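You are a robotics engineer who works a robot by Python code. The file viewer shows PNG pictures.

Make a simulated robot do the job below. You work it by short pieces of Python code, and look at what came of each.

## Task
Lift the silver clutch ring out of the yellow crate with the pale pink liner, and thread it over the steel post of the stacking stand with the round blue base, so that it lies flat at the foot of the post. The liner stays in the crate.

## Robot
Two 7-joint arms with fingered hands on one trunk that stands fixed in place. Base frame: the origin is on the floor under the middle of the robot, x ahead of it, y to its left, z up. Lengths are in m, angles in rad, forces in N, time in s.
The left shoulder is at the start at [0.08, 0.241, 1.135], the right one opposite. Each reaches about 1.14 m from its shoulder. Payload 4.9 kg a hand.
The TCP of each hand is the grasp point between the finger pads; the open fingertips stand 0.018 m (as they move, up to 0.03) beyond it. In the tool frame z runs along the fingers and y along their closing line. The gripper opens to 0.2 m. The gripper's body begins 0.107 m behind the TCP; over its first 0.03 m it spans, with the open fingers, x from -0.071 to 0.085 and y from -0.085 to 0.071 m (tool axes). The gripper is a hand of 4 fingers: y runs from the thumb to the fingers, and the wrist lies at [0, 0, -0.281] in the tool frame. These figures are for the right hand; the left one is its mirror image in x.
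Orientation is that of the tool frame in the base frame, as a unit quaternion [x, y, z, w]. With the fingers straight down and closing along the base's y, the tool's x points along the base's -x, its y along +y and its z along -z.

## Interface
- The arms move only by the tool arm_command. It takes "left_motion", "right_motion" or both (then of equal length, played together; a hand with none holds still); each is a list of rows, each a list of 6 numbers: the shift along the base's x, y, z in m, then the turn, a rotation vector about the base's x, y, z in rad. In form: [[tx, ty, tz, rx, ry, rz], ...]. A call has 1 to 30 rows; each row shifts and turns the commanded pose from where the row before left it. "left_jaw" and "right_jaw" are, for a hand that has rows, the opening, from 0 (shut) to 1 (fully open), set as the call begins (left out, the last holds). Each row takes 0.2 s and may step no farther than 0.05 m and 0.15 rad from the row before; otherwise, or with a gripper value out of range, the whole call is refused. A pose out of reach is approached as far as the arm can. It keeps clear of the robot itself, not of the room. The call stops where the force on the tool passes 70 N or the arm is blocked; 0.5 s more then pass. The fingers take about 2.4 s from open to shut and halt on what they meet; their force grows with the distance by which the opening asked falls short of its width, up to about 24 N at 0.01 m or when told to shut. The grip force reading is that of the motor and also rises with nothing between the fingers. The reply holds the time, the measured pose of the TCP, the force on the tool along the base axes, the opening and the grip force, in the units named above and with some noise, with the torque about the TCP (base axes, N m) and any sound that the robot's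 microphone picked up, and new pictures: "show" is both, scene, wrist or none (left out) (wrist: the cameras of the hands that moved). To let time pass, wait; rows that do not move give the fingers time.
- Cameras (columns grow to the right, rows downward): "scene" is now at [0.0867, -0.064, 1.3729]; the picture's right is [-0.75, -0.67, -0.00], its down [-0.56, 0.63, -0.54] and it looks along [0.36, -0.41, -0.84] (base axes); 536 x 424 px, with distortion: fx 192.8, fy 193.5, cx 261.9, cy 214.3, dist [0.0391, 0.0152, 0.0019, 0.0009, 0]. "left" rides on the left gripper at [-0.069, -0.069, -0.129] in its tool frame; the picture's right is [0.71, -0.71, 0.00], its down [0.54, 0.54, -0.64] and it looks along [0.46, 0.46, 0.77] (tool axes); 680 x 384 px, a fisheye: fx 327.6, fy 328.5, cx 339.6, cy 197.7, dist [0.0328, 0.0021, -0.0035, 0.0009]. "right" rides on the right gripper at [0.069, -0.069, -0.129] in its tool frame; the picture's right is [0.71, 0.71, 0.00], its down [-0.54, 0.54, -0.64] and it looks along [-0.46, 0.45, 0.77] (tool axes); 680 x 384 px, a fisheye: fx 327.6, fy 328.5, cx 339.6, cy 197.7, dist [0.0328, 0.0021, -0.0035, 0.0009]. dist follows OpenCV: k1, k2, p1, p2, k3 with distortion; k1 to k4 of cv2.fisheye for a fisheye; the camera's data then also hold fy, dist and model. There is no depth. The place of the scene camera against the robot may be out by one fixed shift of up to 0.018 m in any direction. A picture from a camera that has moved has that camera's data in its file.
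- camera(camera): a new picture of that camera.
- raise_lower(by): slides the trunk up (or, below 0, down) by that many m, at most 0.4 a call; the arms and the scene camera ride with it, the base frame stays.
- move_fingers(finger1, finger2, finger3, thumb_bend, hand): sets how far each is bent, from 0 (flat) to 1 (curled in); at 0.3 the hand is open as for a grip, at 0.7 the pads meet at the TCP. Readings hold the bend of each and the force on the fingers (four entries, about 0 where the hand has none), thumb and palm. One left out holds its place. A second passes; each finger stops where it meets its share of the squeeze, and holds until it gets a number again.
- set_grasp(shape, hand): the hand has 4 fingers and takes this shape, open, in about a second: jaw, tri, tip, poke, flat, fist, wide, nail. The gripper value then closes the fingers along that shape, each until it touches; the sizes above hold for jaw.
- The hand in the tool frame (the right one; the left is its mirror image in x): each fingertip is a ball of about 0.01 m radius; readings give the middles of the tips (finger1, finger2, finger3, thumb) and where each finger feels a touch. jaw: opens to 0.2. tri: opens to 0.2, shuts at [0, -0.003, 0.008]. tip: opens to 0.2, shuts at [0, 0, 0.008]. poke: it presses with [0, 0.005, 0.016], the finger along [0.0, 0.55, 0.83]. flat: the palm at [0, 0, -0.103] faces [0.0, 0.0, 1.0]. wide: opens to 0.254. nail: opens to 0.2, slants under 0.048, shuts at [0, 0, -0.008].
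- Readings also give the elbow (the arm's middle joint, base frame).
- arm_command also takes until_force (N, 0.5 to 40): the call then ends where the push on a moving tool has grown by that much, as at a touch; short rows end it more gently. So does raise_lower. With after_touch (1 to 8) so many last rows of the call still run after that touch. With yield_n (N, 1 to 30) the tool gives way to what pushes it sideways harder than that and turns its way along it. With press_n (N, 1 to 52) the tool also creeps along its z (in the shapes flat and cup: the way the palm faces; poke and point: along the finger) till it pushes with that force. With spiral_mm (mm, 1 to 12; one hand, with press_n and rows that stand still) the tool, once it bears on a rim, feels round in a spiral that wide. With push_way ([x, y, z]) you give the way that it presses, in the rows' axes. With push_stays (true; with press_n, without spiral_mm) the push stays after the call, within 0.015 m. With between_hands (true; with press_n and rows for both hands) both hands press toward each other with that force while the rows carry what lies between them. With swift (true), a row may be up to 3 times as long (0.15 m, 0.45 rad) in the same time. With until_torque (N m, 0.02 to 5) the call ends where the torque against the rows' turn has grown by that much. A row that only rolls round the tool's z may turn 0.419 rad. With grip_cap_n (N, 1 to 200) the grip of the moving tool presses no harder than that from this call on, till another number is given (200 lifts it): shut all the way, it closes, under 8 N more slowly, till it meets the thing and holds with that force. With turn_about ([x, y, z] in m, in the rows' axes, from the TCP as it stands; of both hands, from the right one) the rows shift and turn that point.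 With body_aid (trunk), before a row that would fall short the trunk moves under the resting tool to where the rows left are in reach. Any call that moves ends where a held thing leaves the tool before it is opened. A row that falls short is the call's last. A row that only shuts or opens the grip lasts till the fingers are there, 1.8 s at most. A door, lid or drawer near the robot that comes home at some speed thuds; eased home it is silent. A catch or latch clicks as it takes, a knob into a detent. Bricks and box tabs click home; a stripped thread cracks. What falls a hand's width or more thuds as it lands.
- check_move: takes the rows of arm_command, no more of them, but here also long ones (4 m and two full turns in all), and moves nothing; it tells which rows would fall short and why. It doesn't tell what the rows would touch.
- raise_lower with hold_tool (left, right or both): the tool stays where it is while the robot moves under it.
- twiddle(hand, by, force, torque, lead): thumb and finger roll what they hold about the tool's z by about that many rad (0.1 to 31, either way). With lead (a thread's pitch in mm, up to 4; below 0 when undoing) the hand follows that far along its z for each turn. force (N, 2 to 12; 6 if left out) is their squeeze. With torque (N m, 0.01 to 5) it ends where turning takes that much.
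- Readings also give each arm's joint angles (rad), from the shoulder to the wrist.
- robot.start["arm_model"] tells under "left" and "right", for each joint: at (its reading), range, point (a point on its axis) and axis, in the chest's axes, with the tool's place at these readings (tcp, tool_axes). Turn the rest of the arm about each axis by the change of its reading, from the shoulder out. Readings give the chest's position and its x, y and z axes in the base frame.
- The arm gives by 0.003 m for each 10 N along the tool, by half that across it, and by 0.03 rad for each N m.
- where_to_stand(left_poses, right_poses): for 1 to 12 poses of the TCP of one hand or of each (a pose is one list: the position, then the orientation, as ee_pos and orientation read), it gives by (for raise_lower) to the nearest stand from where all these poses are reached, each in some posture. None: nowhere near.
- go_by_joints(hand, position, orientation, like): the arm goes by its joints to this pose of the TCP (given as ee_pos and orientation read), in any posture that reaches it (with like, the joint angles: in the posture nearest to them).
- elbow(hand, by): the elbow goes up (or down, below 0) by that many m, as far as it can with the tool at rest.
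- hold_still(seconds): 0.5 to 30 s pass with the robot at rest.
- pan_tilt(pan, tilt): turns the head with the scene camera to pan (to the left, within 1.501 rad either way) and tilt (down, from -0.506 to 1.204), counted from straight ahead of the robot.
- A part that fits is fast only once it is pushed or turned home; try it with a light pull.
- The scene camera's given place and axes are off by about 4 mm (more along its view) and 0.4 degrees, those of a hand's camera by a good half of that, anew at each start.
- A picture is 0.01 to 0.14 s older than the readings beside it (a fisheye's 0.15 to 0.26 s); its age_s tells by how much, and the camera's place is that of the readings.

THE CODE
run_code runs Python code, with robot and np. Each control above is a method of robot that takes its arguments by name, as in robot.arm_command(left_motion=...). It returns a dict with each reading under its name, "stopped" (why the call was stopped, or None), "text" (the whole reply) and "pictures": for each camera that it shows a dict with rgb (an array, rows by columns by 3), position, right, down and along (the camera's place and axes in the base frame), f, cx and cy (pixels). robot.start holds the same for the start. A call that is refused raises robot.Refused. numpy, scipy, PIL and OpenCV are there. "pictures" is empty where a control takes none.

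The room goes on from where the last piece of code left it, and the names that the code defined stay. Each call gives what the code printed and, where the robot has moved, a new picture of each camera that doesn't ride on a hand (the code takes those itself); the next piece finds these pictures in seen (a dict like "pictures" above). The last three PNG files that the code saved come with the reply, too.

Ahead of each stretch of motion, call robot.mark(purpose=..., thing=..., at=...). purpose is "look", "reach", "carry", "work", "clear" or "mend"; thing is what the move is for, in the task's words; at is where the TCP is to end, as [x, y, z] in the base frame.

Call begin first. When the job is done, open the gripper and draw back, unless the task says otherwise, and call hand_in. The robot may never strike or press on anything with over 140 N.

Request:
begin()

```text
The code runs in /workdir/runs/start0.
t: 0.0
left_ee_pos: [0.4946, -0.0469, 0.5581]
left_orientation: [0.0, 1.0, 0.0, 0.0]
left_ft_force: [0.4, 0.3, 0.0]
left_moment: [0.02, -0.01, -0.01]
left_grip_width: 0.2001
left_grasp_force: 0.0
left_shape: jaw
left_bend: [0.3, 0.3, 0.3, 0.3]
left_finger forces: [0.1, 0.0, 0.0, 0.0, 0.0, 0.0]
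left_fingertips: [[-0.1107, -0.0004, 0.0075], [0.0002, 0.1103, 0.0089], [0.1085, -0.0004, 0.0082], [-0.0001, -0.1098, 0.0083]]
left_joint angles: [-0.269, 0.169, -0.377, 1.857, 0.07, -2.011, 2.241]
left_elbow: [0.187, 0.1937, 0.7005]
right_ee_pos: [0.286, -0.862, 0.5319]
right_orientation: [0.0, 1.0, 0.0, -0.001]
right_ft_force: [-0.1, 0.1, 0.3]
right_moment: [0.0, 0.02, 0.0]
right_grip_width: 0.1997
right_grasp_force: 0.0
right_shape: jaw
right_bend: [0.3, 0.3, 0.3, 0.3]
right_finger forces: [0.0, 0.0, 0.1, 0.0, 0.0, 0.0]
right_fingertips: [[0.1093, 0.0001, 0.008], [0.0001, 0.1085, 0.0077], [-0.1083, -0.0004, 0.008], [0.0002, -0.1097, 0.0081]]
right_joint angles: [1.55, 0.51, -0.459, 1.337, 0.223, -1.794, -2.662]
right_elbow: [0.1035, -0.4912, 0.7626]
trunk travel left (down, up): [-0.153, 0.687]
chest position: [0.0027, -0.0035, 1.1345]
chest axes: [[1.0, 0.0, -0.0023], [0.0, 1.0, 0.0028], [0.0023, -0.0028, 1.0]]
head pan, tilt: [-0.843, 0.993]
at 0 s; pictures: scene
```

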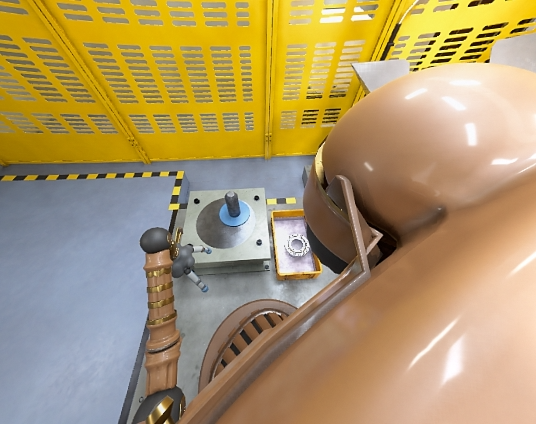

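```python
import cv2, json
from PIL import Image
print(robot.start.keys())
for k,v in robot.start.items():
    if k not in ('pictures','text'): print(k, v)
p=robot.start['pictures']
print(p.keys())
s=p['scene']
print({k:v for k,v in s.items() if k!='rgb'})
def save(rgb,name,box=None,z=1):
    im=Image.fromarray(np.asarray(rgb).astype(np.uint8))
    if box: im=im.crop(box)
    if z!=1: im=im.resize((int(im.width*z),int(im.height*z)),Image.BICUBIC)
    im.save(name)
save(s['rgb'],'a.png',(160,160,350,310),6)
L=robot.camera(camera='left')['pictures']['left']; R=robot.camera(camera='right')['pictures']['right']
save(L['rgb'],'l.png',None,2); save(R['rgb'],'r.png',None,2)
print({k:v for k,v in L.items() if k!='rgb'});print({k:v for k,v in R.items() if k!='rgb'})
```

```text
dict_keys(['stopped', 'text', 't', 'left_ee_pos', 'left_orientation', 'left_ft_force', 'left_moment', 'left_grip_width', 'left_grasp_force', 'left_shape', 'left_bend', 'left_finger forces', 'left_fingertips', 'left_joint angles', 'left_elbow', 'right_ee_pos', 'right_orientation', 'right_ft_force', 'right_moment', 'right_grip_width', 'right_grasp_force', 'right_shape', 'right_bend', 'right_finger forces', 'right_fingertips', 'right_joint angles', 'right_elbow', 'trunk travel left (down, up)', 'chest position', 'chest axes', 'head pan, tilt', 'pictures', 'arm_model'])
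stopped None
t 0.0
left_ee_pos [0.4946, -0.0469, 0.5581]
left_orientation [0.0, 1.0, 0.0, 0.0]
left_ft_force [0.4, 0.3, 0.0]
left_moment [0.02, -0.01, -0.01]
left_grip_width 0.2001
left_grasp_force 0.0
left_shape jaw
left_bend [0.3, 0.3, 0.3, 0.3]
left_finger forces [0.1, 0.0, 0.0, 0.0, 0.0, 0.0]
left_fingertips [[-0.1107, -0.0004, 0.0075], [0.0002, 0.1103, 0.0089], [0.1085, -0.0004, 0.0082], [-0.0001, -0.1098, 0.0083]]
left_joint angles [-0.269, 0.169, -0.377, 1.857, 0.07, -2.011, 2.241]
left_elbow [0.187, 0.1937, 0.7005]
right_ee_pos [0.286, -0.862, 0.5319]
right_orientation [0.0, 1.0, 0.0, -0.001]
right_ft_force [-0.1, 0.1, 0.3]
right_moment [0.0, 0.02, 0.0]
right_grip_width 0.1997
right_grasp_force 0.0
right_shape jaw
right_bend [0.3, 0.3, 0.3, 0.3]
right_finger forces [0.0, 0.0, 0.1, 0.0, 0.0, 0.0]
right_fingertips [[0.1093, 0.0001, 0.008], [0.0001, 0.1085, 0.0077], [-0.1083, -0.0004, 0.008], [0.0002, -0.1097, 0.0081]]
right_joint angles [1.55, 0.51, -0.459, 1.337, 0.223, -1.794, -2.662]
right_elbow [0.1035, -0.4912, 0.7626]
trunk travel left (down, up) [-0.153, 0.687]
chest position [0.0027, -0.0035, 1.1345]
chest axes [[1.0, 0.0, -0.0023], [0.0, 1.0, 0.0028], [0.0023, -0.0028, 1.0]]
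head pan, tilt [-0.843, 0.993]
arm_model {'left': {'at': [-0.26808, 0.16895, -0.37769, 1.8572, 0.06929, -2.01062, 2.24153], 'range': [[-1.8675, 1.8675], [-1.15192, 2.16421], [-2.56563, 2.56563], [0.03491, 2.56563], [-2.86234, 2.86234], [-2.00713, 2.00713], [-3.00197, 3.00197]], 'point': [[0.0772, 0.2444, 0.11], [0.0774, 0.2441, -0.0004], [0.0995, 0.2378, -0.1325], [0.1834, 0.1982, -0.4344], [0.2926, 0.1153, -0.4146], [0.4911, -0.0419, -0.2935], [0.4913, -0.0422, -0.3635]], 'axis': [[-0.0023, 0.0028, 1.0], [-0.2649, -0.9643, 0.0021], [-0.1643, 0.0473, 0.9853], [-0.5966, -0.8002, -0.0611], [-0.7071, 0.5601, -0.4315], [-0.6214, -0.7835, 0.0013], [-0.0041, 0.0049, 1.0]], 'slides': [False, False, False, False, False, False, False], 'tcp': [0.4922, -0.0433, -0.5742], 'tool_axes': [[-1.0, -0.0001, -0.0041], [-0.0001, 1.0, -0.0049], [0.0041, -0.0049, -1.0]]}, 'right': {'at': [1.54968, 0.50999, -0.45937, 1.3371, 0.2241, -1.79402, -2.66198], 'range': [[-1.8675, 1.8675], [-1.15192, 2.16421], [-2.56563, 2.56563], [0.03491, 2.56563], [-2.86234, 2.86234], [-2.00713, 2.00713], [-3.00197, 3.00197]], 'point': [[0.0772, -0.2375, 0.1113], [0.0774, -0.2378, 0.001], [0.0791, -0.3036, -0.1159], [0.1019, -0.4891, -0.3704], [0.1573, -0.6156, -0.3798], [0.2834, -0.8581, -0.3161], [0.2837, -0.8585, -0.3861]], 'axis': [[0.0023, -0.0028, -1.0], [-0.9998, -0.0211, -0.0022], [0.0123, -0.4905, -0.8714], [-0.8885, -0.4052, 0.2155], [0.4492, -0.8641, 0.227], [-0.8872, -0.4614, -0.001], [0.0035, -0.0046, -1.0]], 'slides': [False, False, False, False, False, False, False], 'tcp': [0.2844, -0.8594, -0.5968], 'tool_axes': [[-1.0, 0.0001, -0.0035], [0.0001, 1.0, -0.0046], [0.0035, -0.0046, -1.0]]}}
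dict_keys(['scene', 'right', 'left'])
{'position': array([ 0.0867, -0.064 ,  1.3729]), 'right': array([-7.466e-01, -6.652e-01, -1.000e-04]), 'down': array([-0.5585,  0.6269, -0.5433]), 'along': array([ 0.3615, -0.4055, -0.8396]), 'f': 192.8, 'cx': 261.9, 'cy': 214.3, 'fy': 193.5, 'dist': array([0.0391, 0.0152, 0.0019, 0.0009, 0.    ]), 'model': 'radial', 'age_s': 0.033}
{'position': array([ 0.5638, -0.1159,  0.6874]), 'right': array([-7.072e-01, -7.070e-01,  7.000e-04]), 'down': array([-0.5407,  0.5416,  0.6437]), 'along': array([-0.4555,  0.4549, -0.7653]), 'f': 327.6, 'cx': 339.6, 'cy': 197.7, 'fy': 328.5, 'dist': array([ 0.0328,  0.0021, -0.0035,  0.0009]), 'model': 'fisheye', 'age_s': 0.184}
{'position': array([ 0.2172, -0.9307,  0.6614]), 'right': array([-0.7071,  0.7072,  0.0019]), 'down': array([0.5432, 0.5415, 0.6417]), 'along': array([ 0.4527,  0.4547, -0.767 ]), 'f': 327.6, 'cx': 339.6, 'cy': 197.7, 'fy': 328.5, 'dist': array([ 0.0328,  0.0021, -0.0035,  0.0009]), 'model': 'fisheye', 'age_s': 0.217}
at 0 s; pictures: a.png, l.png, r.png
```

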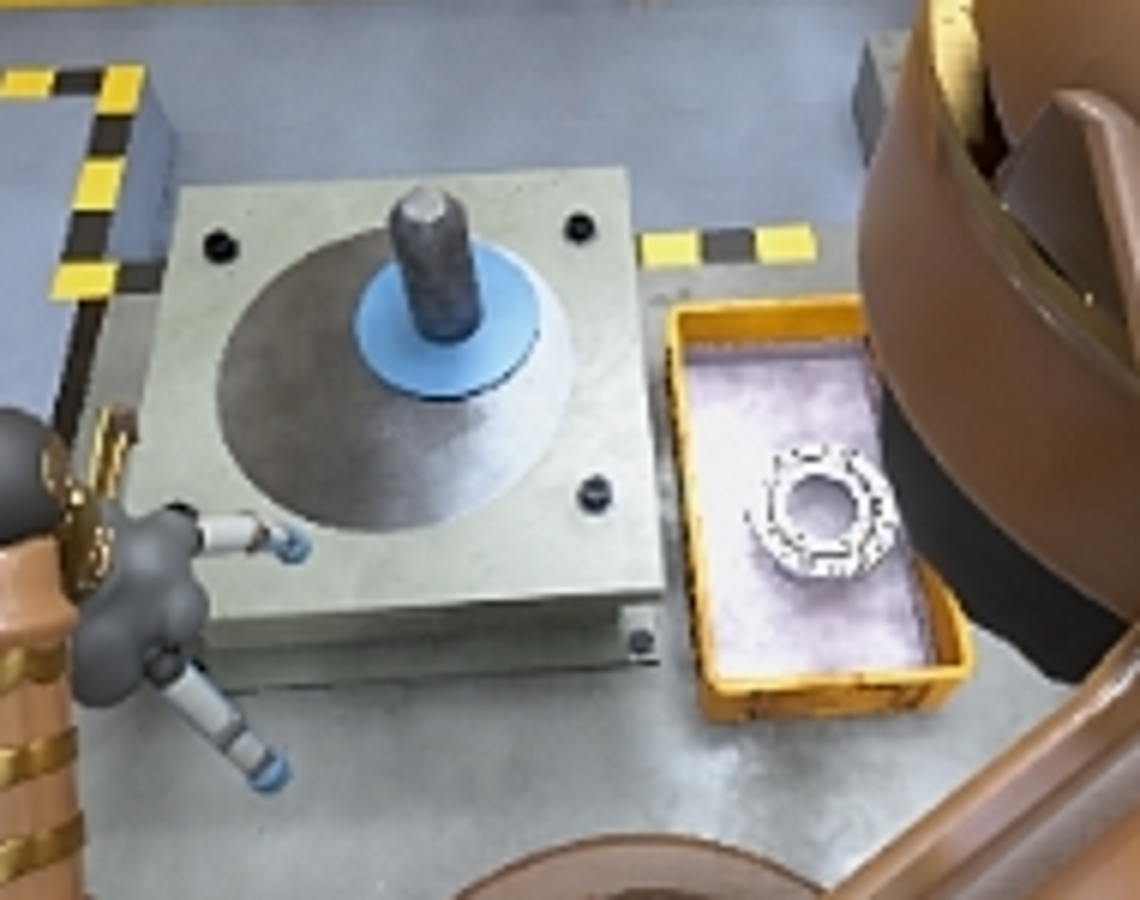

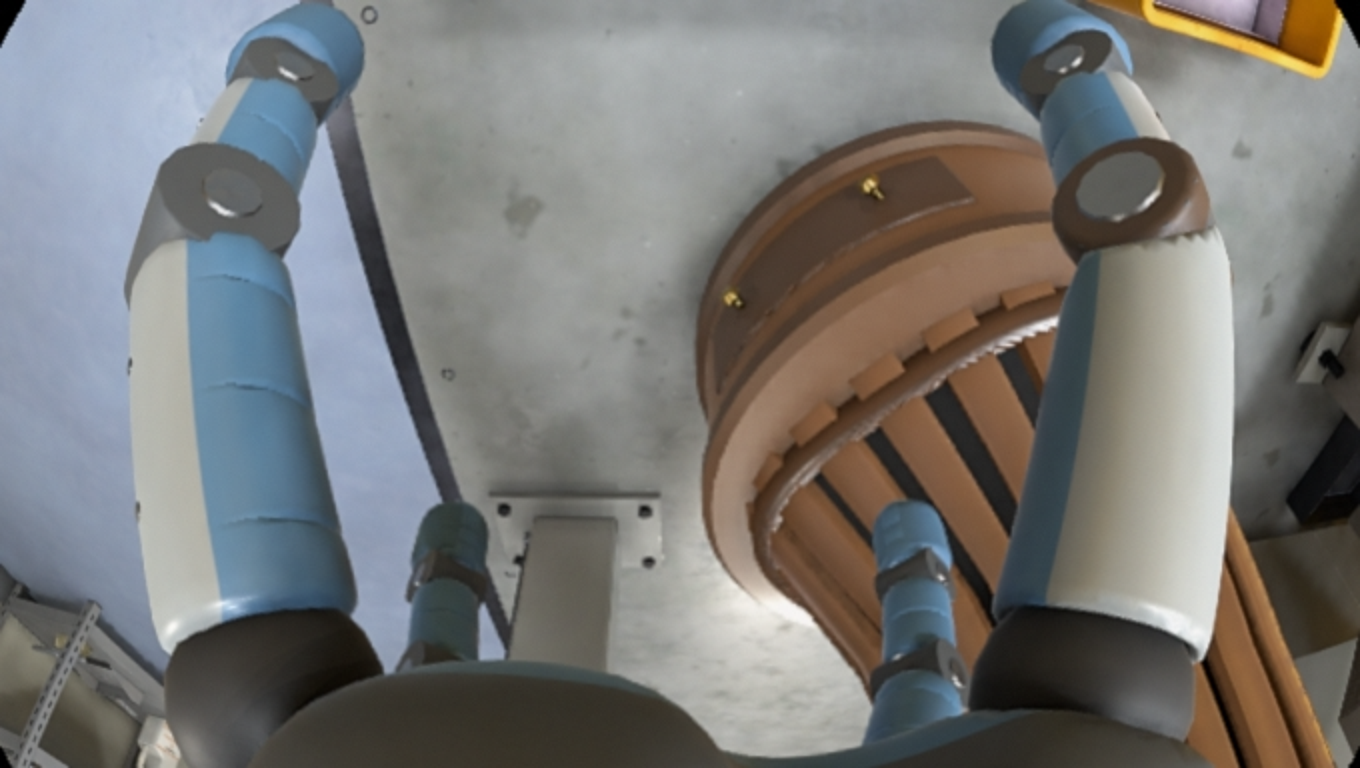

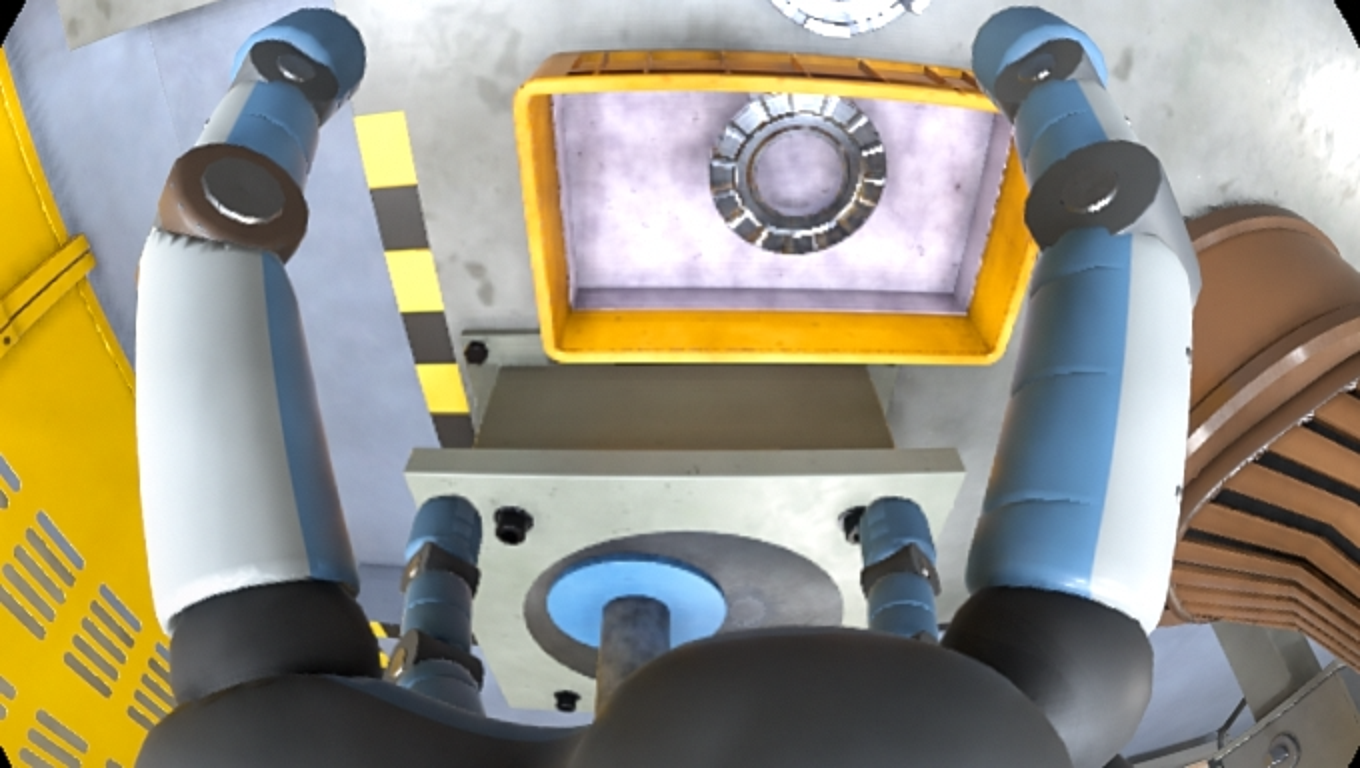

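```python
S0=s; R0=R; L0=L
def K(c): return np.array([[c['f'],0,c['cx']],[0,c.get('fy',c['f']),c['cy']],[0,0,1.]])
def Rm(c):
    M=np.array([c['right'],c['down'],c['along']],float); U,_,V=np.linalg.svd(M); return U@V
def ray(c,uv):
    uv=np.array(uv,float).reshape(-1,1,2)
    if c['model']=='fisheye':
        x=(uv[:,0,0]-c['cx'])/c['f']; y=(uv[:,0,1]-c['cy'])/c['fy']; td=np.hypot(x,y); th=td.copy(); k=c['dist']
        for i in range(20):
            f=th*(1+k[0]*th**2+k[1]*th**4+k[2]*th**6+k[3]*th**8)-td
            th-=f/(1+3*k[0]*th**2+5*k[1]*th**4+7*k[2]*th**6+9*k[3]*th**8)
        d=np.c_[np.sin(th)*x/np.maximum(td,1e-12),np.sin(th)*y/np.maximum(td,1e-12),np.cos(th)]
    else:
        n=cv2.undistortPointsIter(uv,K(c),np.array(c['dist']),None,None,(3,100,1e-10)).reshape(-1,2)
        d=np.c_[n,np.ones(len(n))]; d/=np.linalg.norm(d,axis=1)[:,None]
    return d@Rm(c)
def proj(c,P):
    P=np.array(P,float).reshape(-1,3); q=(P-c['position'])@Rm(c).T
    if c['model']=='fisheye':
        r=np.hypot(q[:,0],q[:,1]); th=np.arctan2(r,q[:,2]); k=c['dist']
        td=th*(1+k[0]*th**2+k[1]*th**4+k[2]*th**6+k[3]*th**8)
        return np.c_[c['cx']+c['f']*td*q[:,0]/np.maximum(r,1e-12),c['cy']+c['fy']*td*q[:,1]/np.maximum(r,1e-12)]
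    return cv2.projectPoints(q.reshape(-1,1,3),np.zeros(3),np.zeros(3),K(c),np.array(c['dist']))[0].reshape(-1,2)
def onz(c,uv,z):
    d=ray(c,uv); return c['position']+d*((z-c['position'][2])/d[:,2])[:,None]
def tri(obs):
    A=np.zeros((3,3));b=np.zeros(3)
    for c,uv in obs:
        d=ray(c,uv)[0]; M=np.eye(3)-np.outer(d,d); A+=M; b+=M@c['position']
    P=np.linalg.solve(A,b)
    return P,[np.round(proj(c,P)[0]-uv,1) for c,uv in obs]
def sc(x,y): return (160+(x+.5)/6-.5,160+(y+.5)/6-.5)
def rc(x,y): return ((x+.5)/2-.5,(y+.5)/2-.5)
np.set_printoptions(precision=4,suppress=True)
for n,a,b in [('ring',(822,508),(798,172)),('crate rim A',(672,308),(553,358)),('crate rim B',(706,688),(997,360)),('bolt1',(579,228),(513,525)),('bolt2',(595,494),(856,523)),('bolt3',(220,246),(567,700)),('plate c1',(627,167),(404,472)),('plate c2',(664,590),(966,472)),('blue',(447,318),(636,606))]:
    print(n,tri([(S0,sc(*a)),(R0,rc(*b))]))
save(R0['rgb'],'r1.png',(320,0,500,140),7)
save(R0['rgb'],'r2.png',(220,230,460,384),6)
save(S0['rgb'],'s.png',None,2.5)
```

```text
ring (array([ 0.2935, -0.6832,  0.0375]), [array([-0.2, -0.2]), array([ 0.7, -0.7])])
crate rim A (array([ 0.5893, -0.7408,  0.1248]), [array([-0. , -0.1]), array([ 0.3, -0.2])])
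crate rim B (array([ 0.2508, -0.3946,  0.117 ]), [array([-0.2, -0.1]), array([ 0.5, -0.4])])
bolt1 (array([ 0.699 , -0.6866,  0.2508]), [array([-0., -0.]), array([ 0.1, -0.1])])
bolt2 (array([ 0.4503, -0.4393,  0.2481]), [array([-0.3, -0.4]), array([ 1. , -0.9])])
bolt3 (array([ 1.0082, -0.3802,  0.247 ]), [array([-0.1, -0.2]), array([ 0.4, -0.3])])
plate c1 (array([ 0.7251, -0.8053,  0.2415]), [array([-0. , -0.1]), array([ 0.3, -0.2])])
plate c2 (array([ 0.3303, -0.4099,  0.2404]), [array([-0.4, -0.4]), array([ 1.3, -1.1])])
blue (array([ 0.7288, -0.4907,  0.2437]), [array([-0. , -0.1]), array([ 0.2, -0.2])])
at 0 s; pictures: r1.png, r2.png, s.png
```

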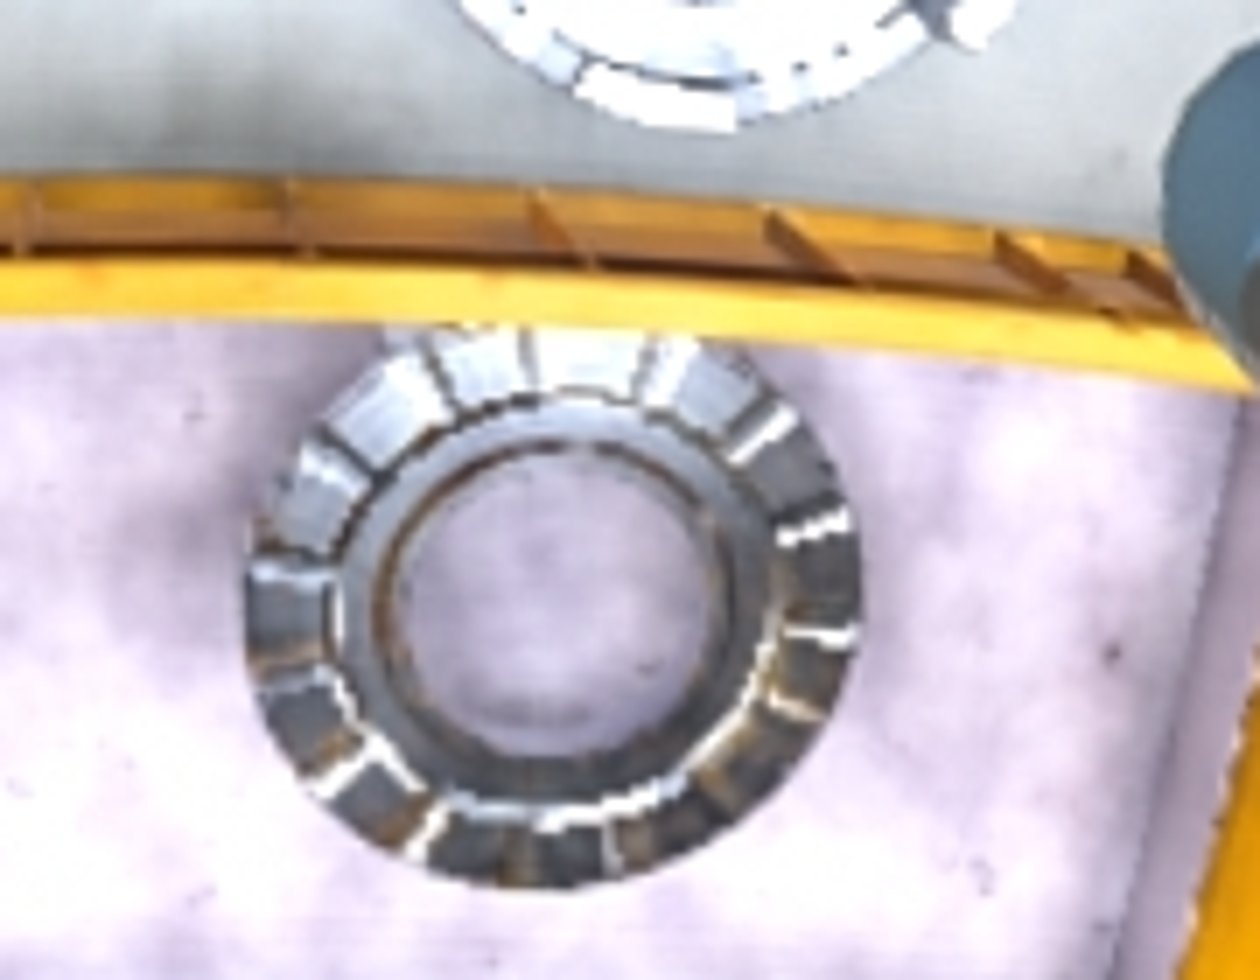

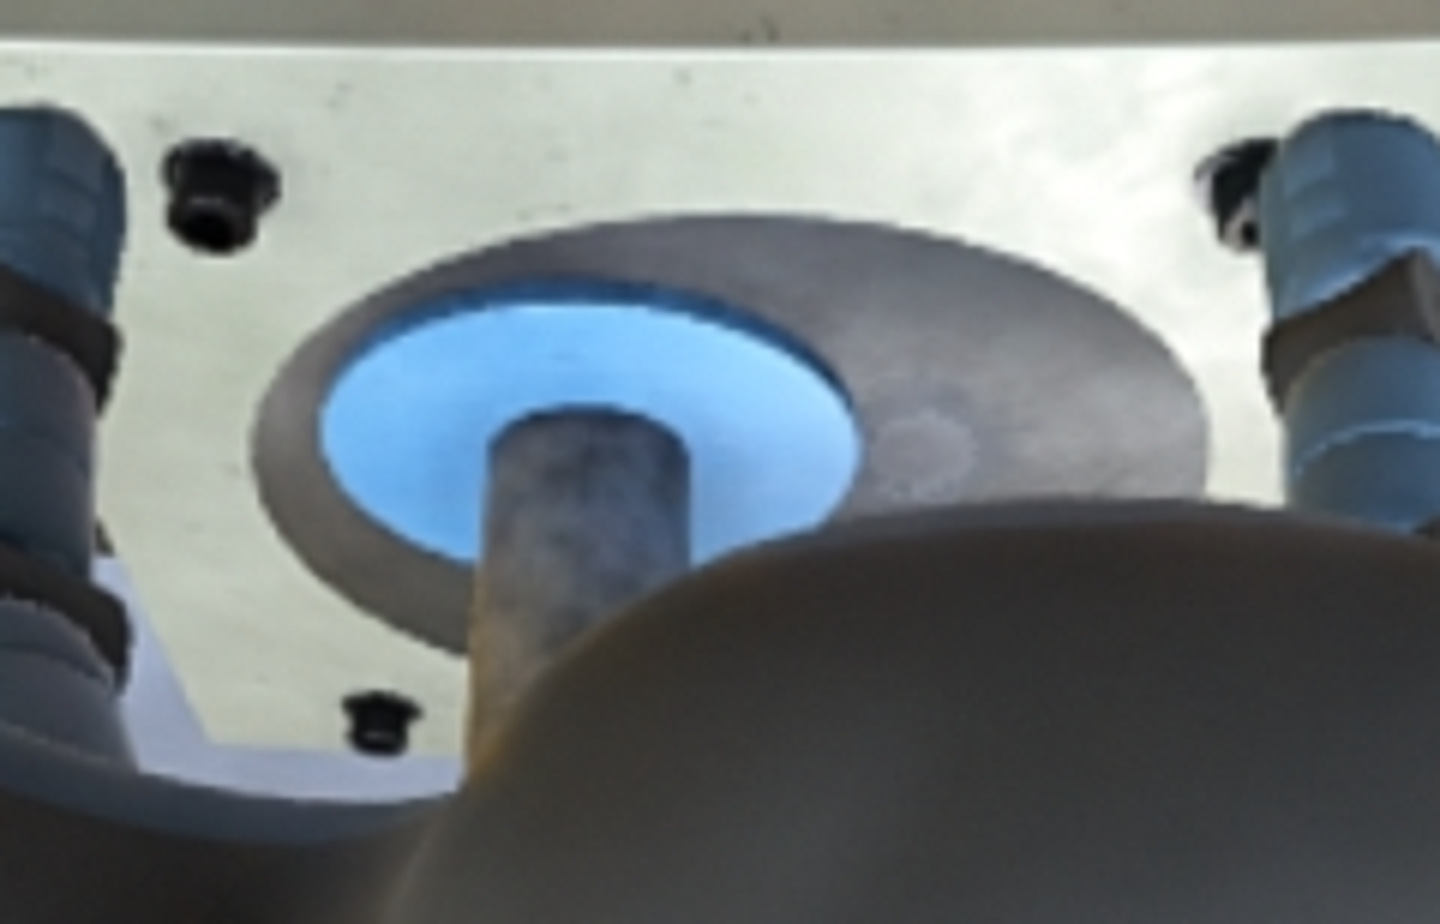

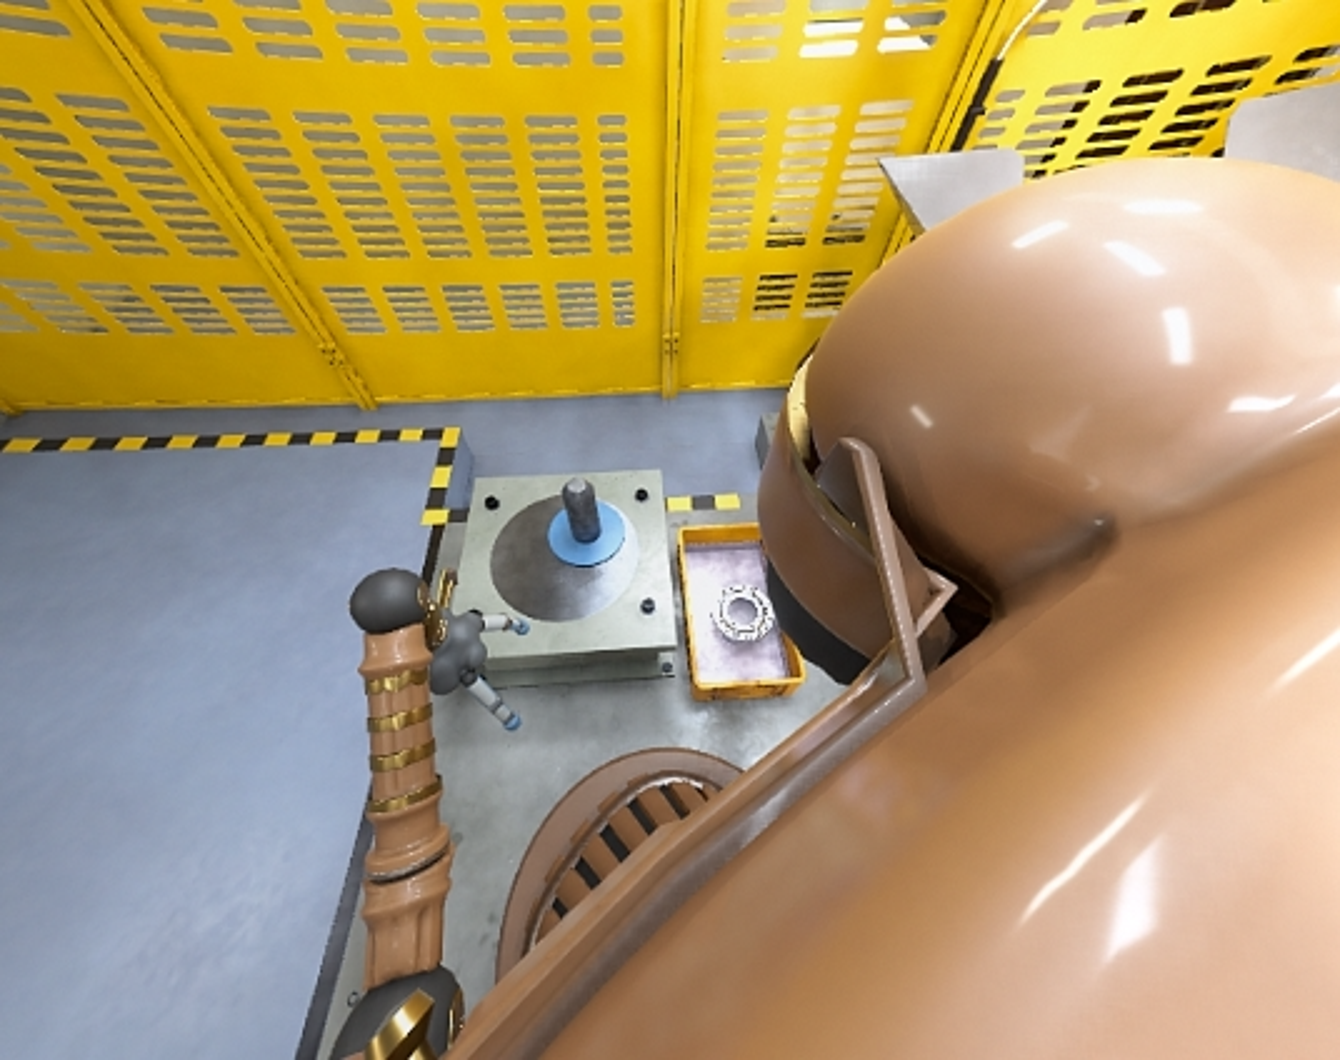

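```python
def cr(x,y,x0,y0,z): return (x0+(x+.5)/z-.5,y0+(y+.5)/z-.5)
def fitc(P):
    A=np.c_[2*P[:,0],2*P[:,1],np.ones(len(P))]; b=(P[:,:2]**2).sum(1)
    x=np.linalg.lstsq(A,b,rcond=None)[0]; r=np.sqrt(x[2]+x[0]**2+x[1]**2)
    return x[:2],r,np.std(np.hypot(*(P[:,:2]-x[:2]).T))
out=[(245,600),(270,720),(330,810),(420,868),(530,890),(650,868),(760,800),(835,700),(862,580),(840,480),(790,400),(300,440),(255,530)]
inn=[(395,610),(420,520),(490,465),(570,450),(660,480),(715,560),(712,650),(650,730),(550,760),(460,735),(410,680)]
for z in (0.02,0.04,0.06):
    print(z,fitc(onz(R0,[cr(*p,320,0,7) for p in out],z)),fitc(onz(R0,[cr(*p,320,0,7) for p in inn],z)))
print('crate rim',onz(R0,[rc(*p) for p in [(515,88),(548,360),(1000,362),(1060,110)]],0.12))
print('crate rim S',onz(S0,[sc(*p) for p in [(668,302),(703,692),(975,678)]],0.12))
blue=[(320,430),(350,365),(450,315),(580,300),(720,322),(820,380),(860,450),(830,520),(400,530),(470,562),(345,485)]
blueS=[(355,320),(375,270),(400,255),(490,243),(525,275),(540,315),(520,365),(450,397),(385,375)]
for z in (0.24,0.25,0.26):
    print(z,fitc(onz(R0,[cr(*p,220,230,6) for p in blue],z)),fitc(onz(S0,[sc(*p) for p in blueS],z)))
print('post foot',fitc(onz(R0,[cr(*p,220,230,6) for p in [(490,450),(510,425),(590,403),(660,420),(688,455)]],0.25)))
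for z in (0.36,0.38,0.40,0.42,0.44,0.46): print(z,onz(S0,[sc(425,205)],z))
print('other ring',onz(R0,[rc(770,0),rc(845,36),rc(928,0)],0.02))
# several scene pictures averaged to cut grain
ims=[robot.camera(camera='scene')['pictures']['scene']['rgb'].astype(float) for i in range(6)]
avg=np.mean(ims,0)
save(avg,'a.png',(262,200,332,285),14)
save(avg,'b.png',(205,180,265,240),16)
print(robot.where_to_stand(right_poses=[[0.2935,-0.683,0.03,0,1,0,0],[0.2935,-0.683,0.5,0,1,0,0],[0.729,-0.49,0.26,0,1,0,0],[0.729,-0.49,0.5,0,1,0,0]])['text'])
```

```text
0.02 (array([ 0.299 , -0.6734]), np.float64(0.09275860583860142), np.float64(0.0005066127986952527)) (array([ 0.2982, -0.6739]), np.float64(0.04934254075625569), np.float64(0.00041951982577104023))
0.04 (array([ 0.2964, -0.6814]), np.float64(0.08986622648597635), np.float64(0.0004908157048787404)) (array([ 0.2956, -0.6819]), np.float64(0.04780395202048789), np.float64(0.0004064384467323683))
0.06 (array([ 0.2939, -0.6894]), np.float64(0.08697384713335082), np.float64(0.00047501861106225777)) (array([ 0.2931, -0.6899]), np.float64(0.046265363284716116), np.float64(0.00039335706769367304))
crate rim [[ 0.3992 -0.9393  0.12  ]
 [ 0.5993 -0.7414  0.12  ]
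 [ 0.2506 -0.3921  0.12  ]
 [ 0.06   -0.6039  0.12  ]]
crate rim S [[ 0.6004 -0.7468  0.12  ]
 [ 0.2488 -0.3885  0.12  ]
 [ 0.042  -0.5948  0.12  ]]
0.24 (array([ 0.744 , -0.4767]), np.float64(0.1092834612574365), np.float64(0.0012287239870096887)) (array([ 0.7333, -0.4965]), np.float64(0.10924876715930863), np.float64(0.00299304407414444))
0.25 (array([ 0.7315, -0.4874]), np.float64(0.1066901185603009), np.float64(0.0011995658477830804)) (array([ 0.7276, -0.4927]), np.float64(0.1082844387352741), np.float64(0.0029666247602231424))
0.26 (array([ 0.719 , -0.4982]), np.float64(0.10409677586315762), np.float64(0.0011704077085564711)) (array([ 0.7219, -0.4889]), np.float64(0.10732011031123301), np.float64(0.002940205446301828))
post foot (array([ 0.7312, -0.4879]), np.float64(0.03892540217251855), np.float64(0.000736578595888145))
0.36 [[ 0.7897 -0.535   0.36  ]]
0.38 [[ 0.7758 -0.5257  0.38  ]]
0.4 [[ 0.7619 -0.5164  0.4   ]]
0.42 [[ 0.748  -0.5071  0.42  ]]
0.44 [[ 0.7342 -0.4978  0.44  ]]
0.46 [[ 0.7203 -0.4885  0.46  ]]
other ring [[ 0.2022 -0.8265  0.02  ]
 [ 0.1716 -0.7531  0.02  ]
 [ 0.085  -0.7286  0.02  ]]
by: None
at 0 s; pictures: scene, a.png, b.png
```

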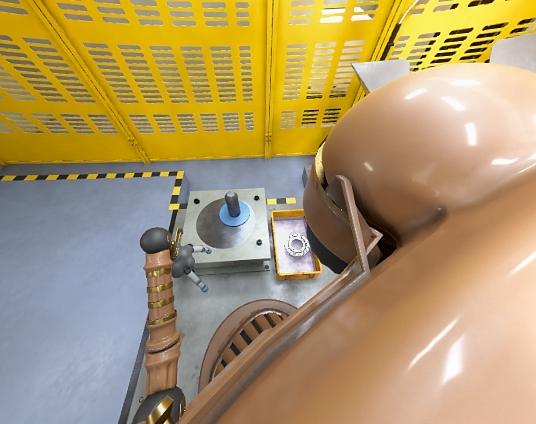

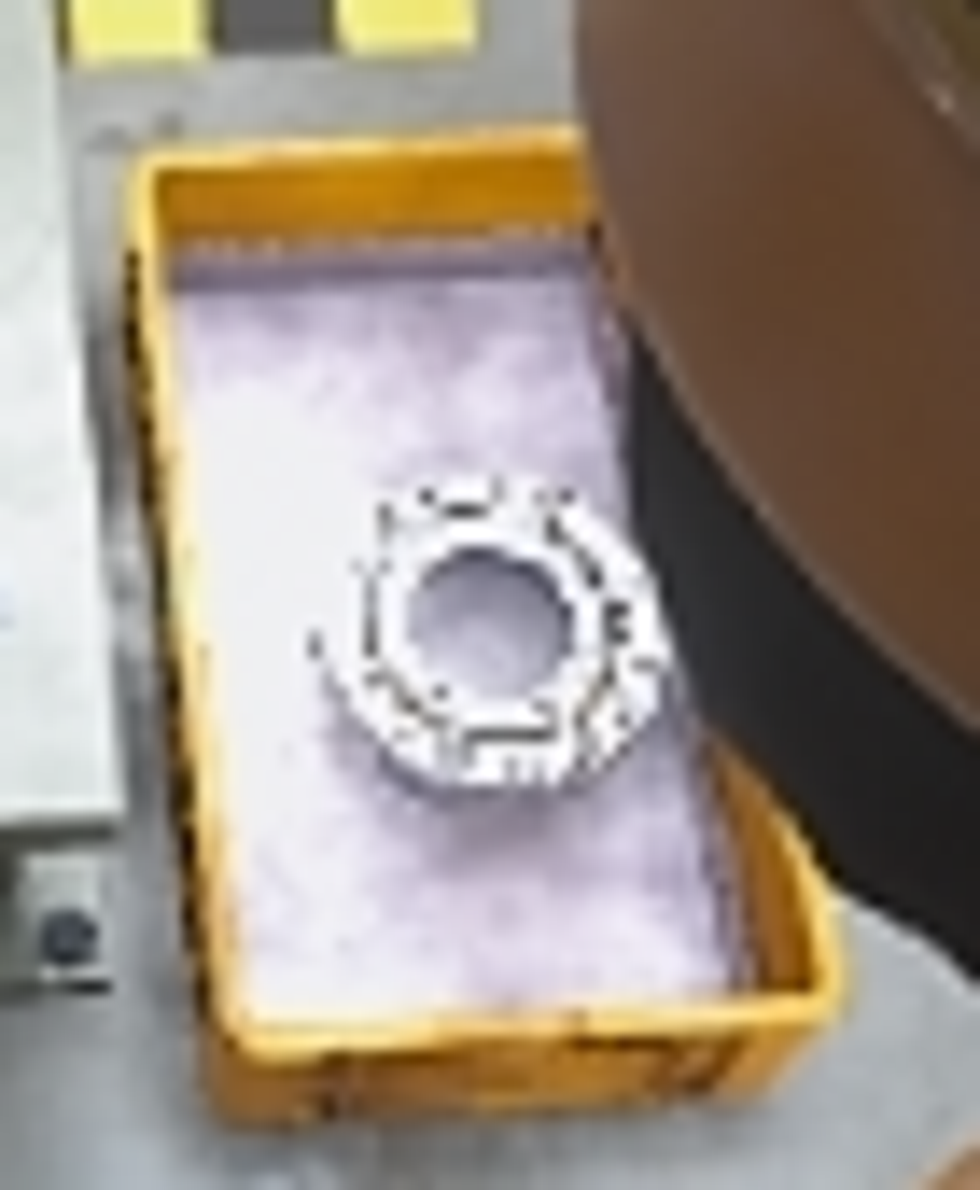

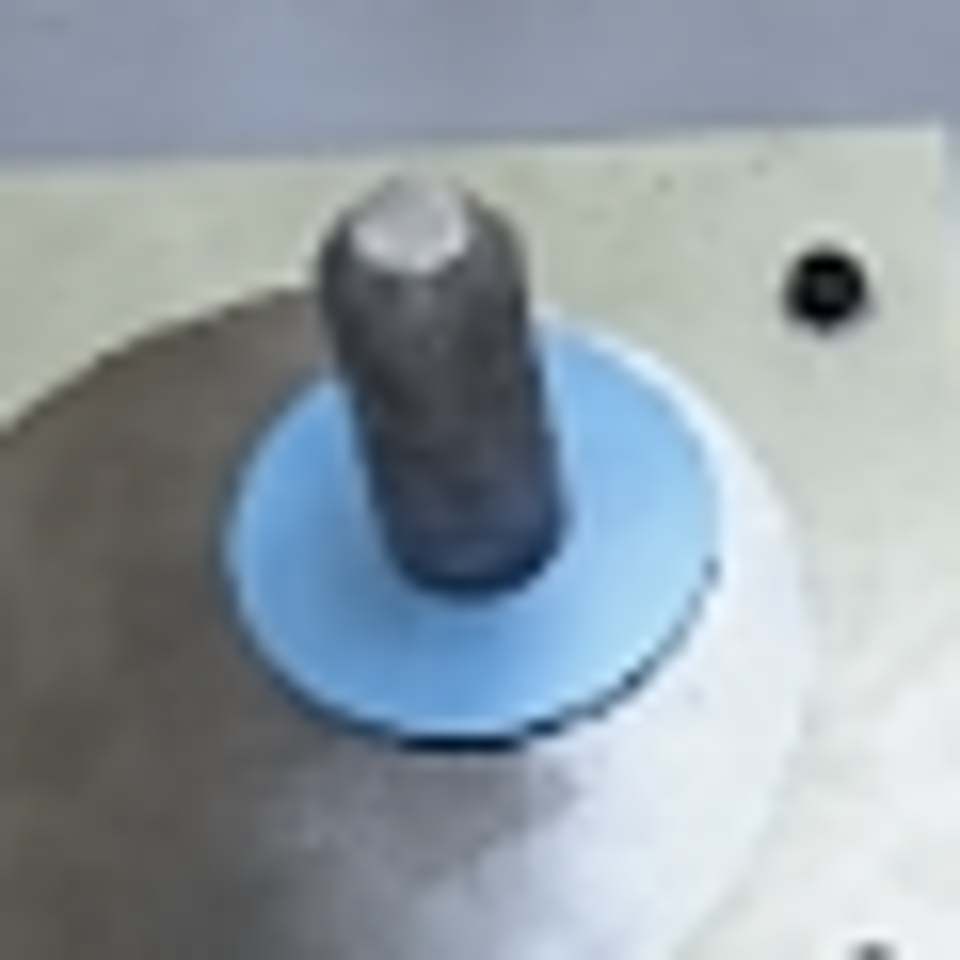

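```python
from scipy.spatial.transform import Rotation as Rot
save(avg,'a.png',(130,215,220,305),12)
st=robot.start
def toolcam(c,pos,q):
    Rt=Rot.from_quat(q).as_matrix()
    d=dict(c); d['position']=Rt.T@(c['position']-np.array(pos))
    for k in ('right','down','along'): d[k]=Rt.T@c[k]
    return d
RT=toolcam(R0,st['right_ee_pos'],st['right_orientation'])
print({k:RT[k] for k in ('position','right','down','along')})
print(proj(RT,st['right_fingertips'])*2)
def onplane(c,uv,n,d0):
    d=ray(c,uv); n=np.array(n,float); return c['position']+d*((d0-c['position']@n)/(d@n))[:,None]
print('f1 joints',onplane(RT,[rc(1037,68),rc(1088,185),rc(1050,660)],[0,1,0],-0.011))
print('thumb joints',onplane(RT,[rc(292,68),rc(243,190),rc(270,660)],[1,0,0],0.011))
g=np.clip((R0['rgb']/255.)**0.5*255,0,255)
save(g,'r.png',(0,220,680,384),2.5)
for ps in ([0.2935,-0.683,0.03],[0.2935,-0.683,0.5],[0.729,-0.49,0.26],[0.729,-0.49,0.5],[0.66,-0.47,0.27],[0.66,-0.47,0.5]):
    print(ps,robot.where_to_stand(right_poses=[ps+[0,1,0,0]])['text'])
```

```text
{'position': array([ 0.0691, -0.0687, -0.1294]), 'right': array([ 0.7071,  0.7072, -0.0005]), 'down': array([-0.5419,  0.5415, -0.6428]), 'along': array([-0.4542,  0.4547,  0.7661])}
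[[1033.3687   59.6079]
 [ 899.5648  526.0613]
 [ 456.885   524.8438]
 [ 321.9575   57.9524]]
f1 joints [[ 0.1016 -0.011  -0.0174]
 [ 0.0893 -0.011  -0.0537]
 [ 0.0573 -0.011  -0.1067]]
thumb joints [[ 0.011  -0.1043 -0.0234]
 [ 0.011  -0.0911 -0.0576]
 [ 0.011  -0.0601 -0.1082]]
[0.2935, -0.683, 0.03] by: None
[0.2935, -0.683, 0.5] by: 0.0
[0.729, -0.49, 0.26] by: None
[0.729, -0.49, 0.5] by: -0.1
[0.66, -0.47, 0.27] by: -0.1
[0.66, -0.47, 0.5] by: -0.1
at 0 s; pictures: scene, a.png, r.png
```

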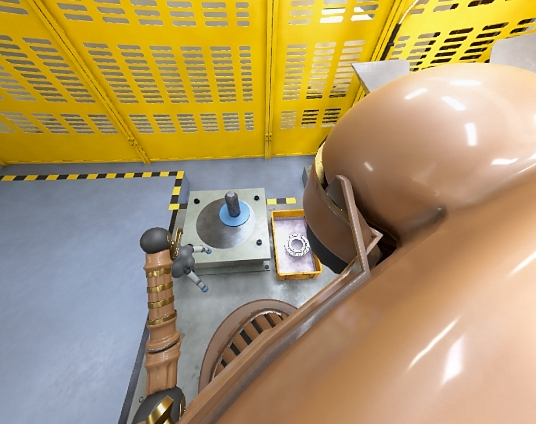

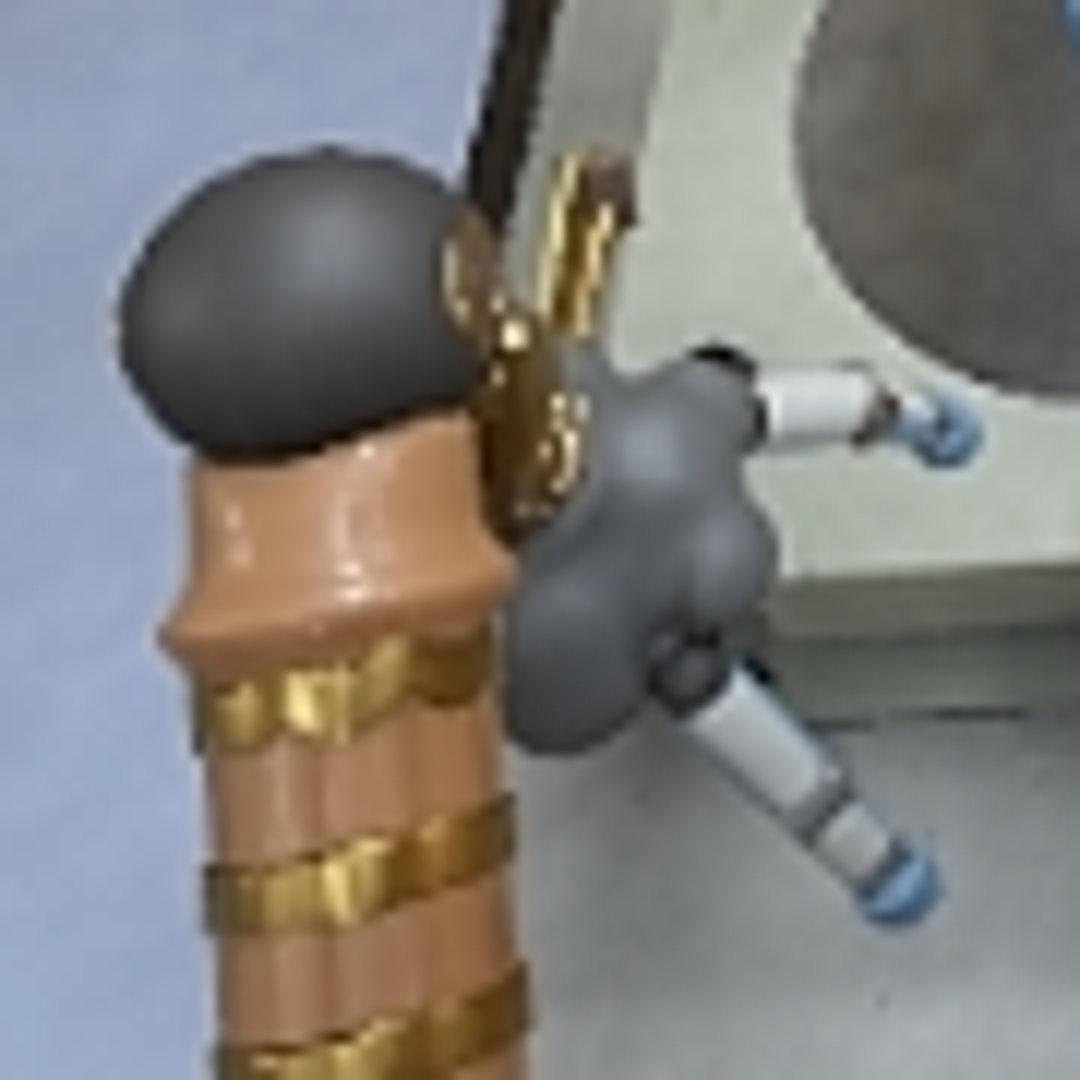

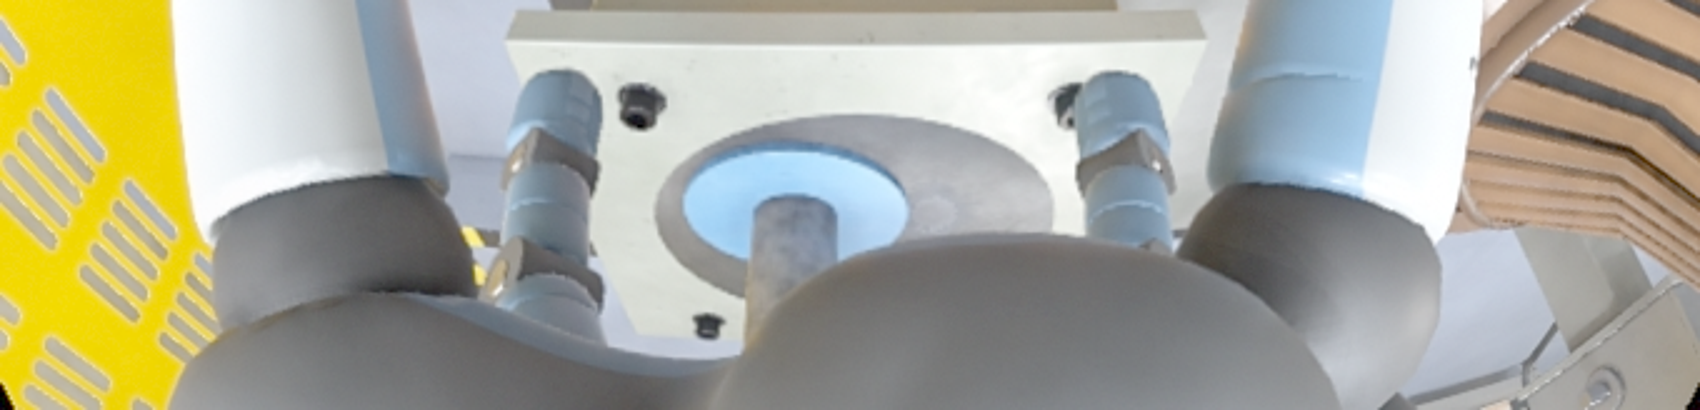

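```python
ST=toolcam(S0,st['left_ee_pos'],st['left_orientation'])
im=np.ascontiguousarray(np.array(Image.fromarray(avg.astype(np.uint8)).crop((130,215,220,305)).resize((1080,1080),Image.BICUBIC)))
def dr(im,c,P,x0,y0,z,col,closed=True,th=1):
    q=(proj(c,P)-[x0,y0]+.5)*z-.5
    cv2.polylines(im,[np.round(q).astype(np.int32)],closed,col,th,cv2.LINE_AA)
def circ(c,r,n=72):
    a=np.linspace(0,2*np.pi,n,endpoint=False); return np.array(c)+np.c_[r*np.cos(a),r*np.sin(a),0*a]
for z in (-0.103,-0.135,-0.165):
    dr(im,ST,circ([0,0,z],0.06),130,215,12,(255,0,0))
dr(im,ST,circ([0,0,-0.21],0.04),130,215,12,(0,255,0))
for t in st['left_fingertips']:
    t=np.array(t); b=t*[0.058/0.11,0.058/0.11,0]+[0,0,-0.108]
    dr(im,ST,[b,t],130,215,12,(0,255,255),False)
dr(im,ST,[[0,0,0],[0,0,-0.281]],130,215,12,(255,255,0),False)
dr(im,ST,circ([-0.069,-0.069,-0.129],0.01),130,215,12,(255,0,255))
Image.fromarray(im).save('a.png')
im=np.ascontiguousarray(np.array(Image.fromarray(avg.astype(np.uint8)).crop((205,180,265,240)).resize((960,960),Image.BICUBIC)))
pc=np.array([0.7276,-0.4927])
dr(im,S0,circ([*pc,0.25],0.107),205,180,16,(255,0,0))
dr(im,S0,circ([*pc,0.25],0.039),205,180,16,(255,0,0))
dr(im,S0,circ([*pc,0.42],0.039),205,180,16,(0,255,0))
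dr(im,S0,circ([*pc,0.45],0.021),205,180,16,(0,255,0))
Image.fromarray(im).save('b.png')
am=st['arm_model']['right']
def fk(q):
    T=np.eye(4)
    pts=[]
    for i in range(7):
        p=np.array(am['point'][i]);a=np.array(am['axis'][i]);a=a/np.linalg.norm(a)
        pts.append(T[:3,:3]@p+T[:3,3])
        Rr=Rot.from_rotvec(a*(q[i]-am['at'][i])).as_matrix()
        Ti=np.eye(4);Ti[:3,:3]=Rr;Ti[:3,3]=p-Rr@p;T=T@Ti
    return T[:3,:3]@np.array(am['tcp'])+T[:3,3],T[:3,:3]@np.array(am['tool_axes']).T,pts
P=np.array(am['point']);print(np.linalg.norm(P[3]-P[1]),np.linalg.norm(P[5]-P[3]))
print(robot.check_move(right_motion=[[0.01,0.18,0,0,0,0],[0,0,-0.5,0,0,0]])['text'])
```

```text
0.4490989868614713 0.4147912004852562
right hand would fall short: row 2 (row 2: the arm is stretched; short by 0.11 m and 0.0 rad; the last pose is in reach with the trunk moved by -0.15 m; with body_aid the robot looks for a place from which the rows are in reach)
right fingertips at the last pose, as now bent (base frame): [[0.187, -0.682, 0.025], [0.296, -0.573, 0.025], [0.405, -0.682, 0.025], [0.296, -0.792, 0.025]]
at 0 s; pictures: scene, a.png, b.png
```

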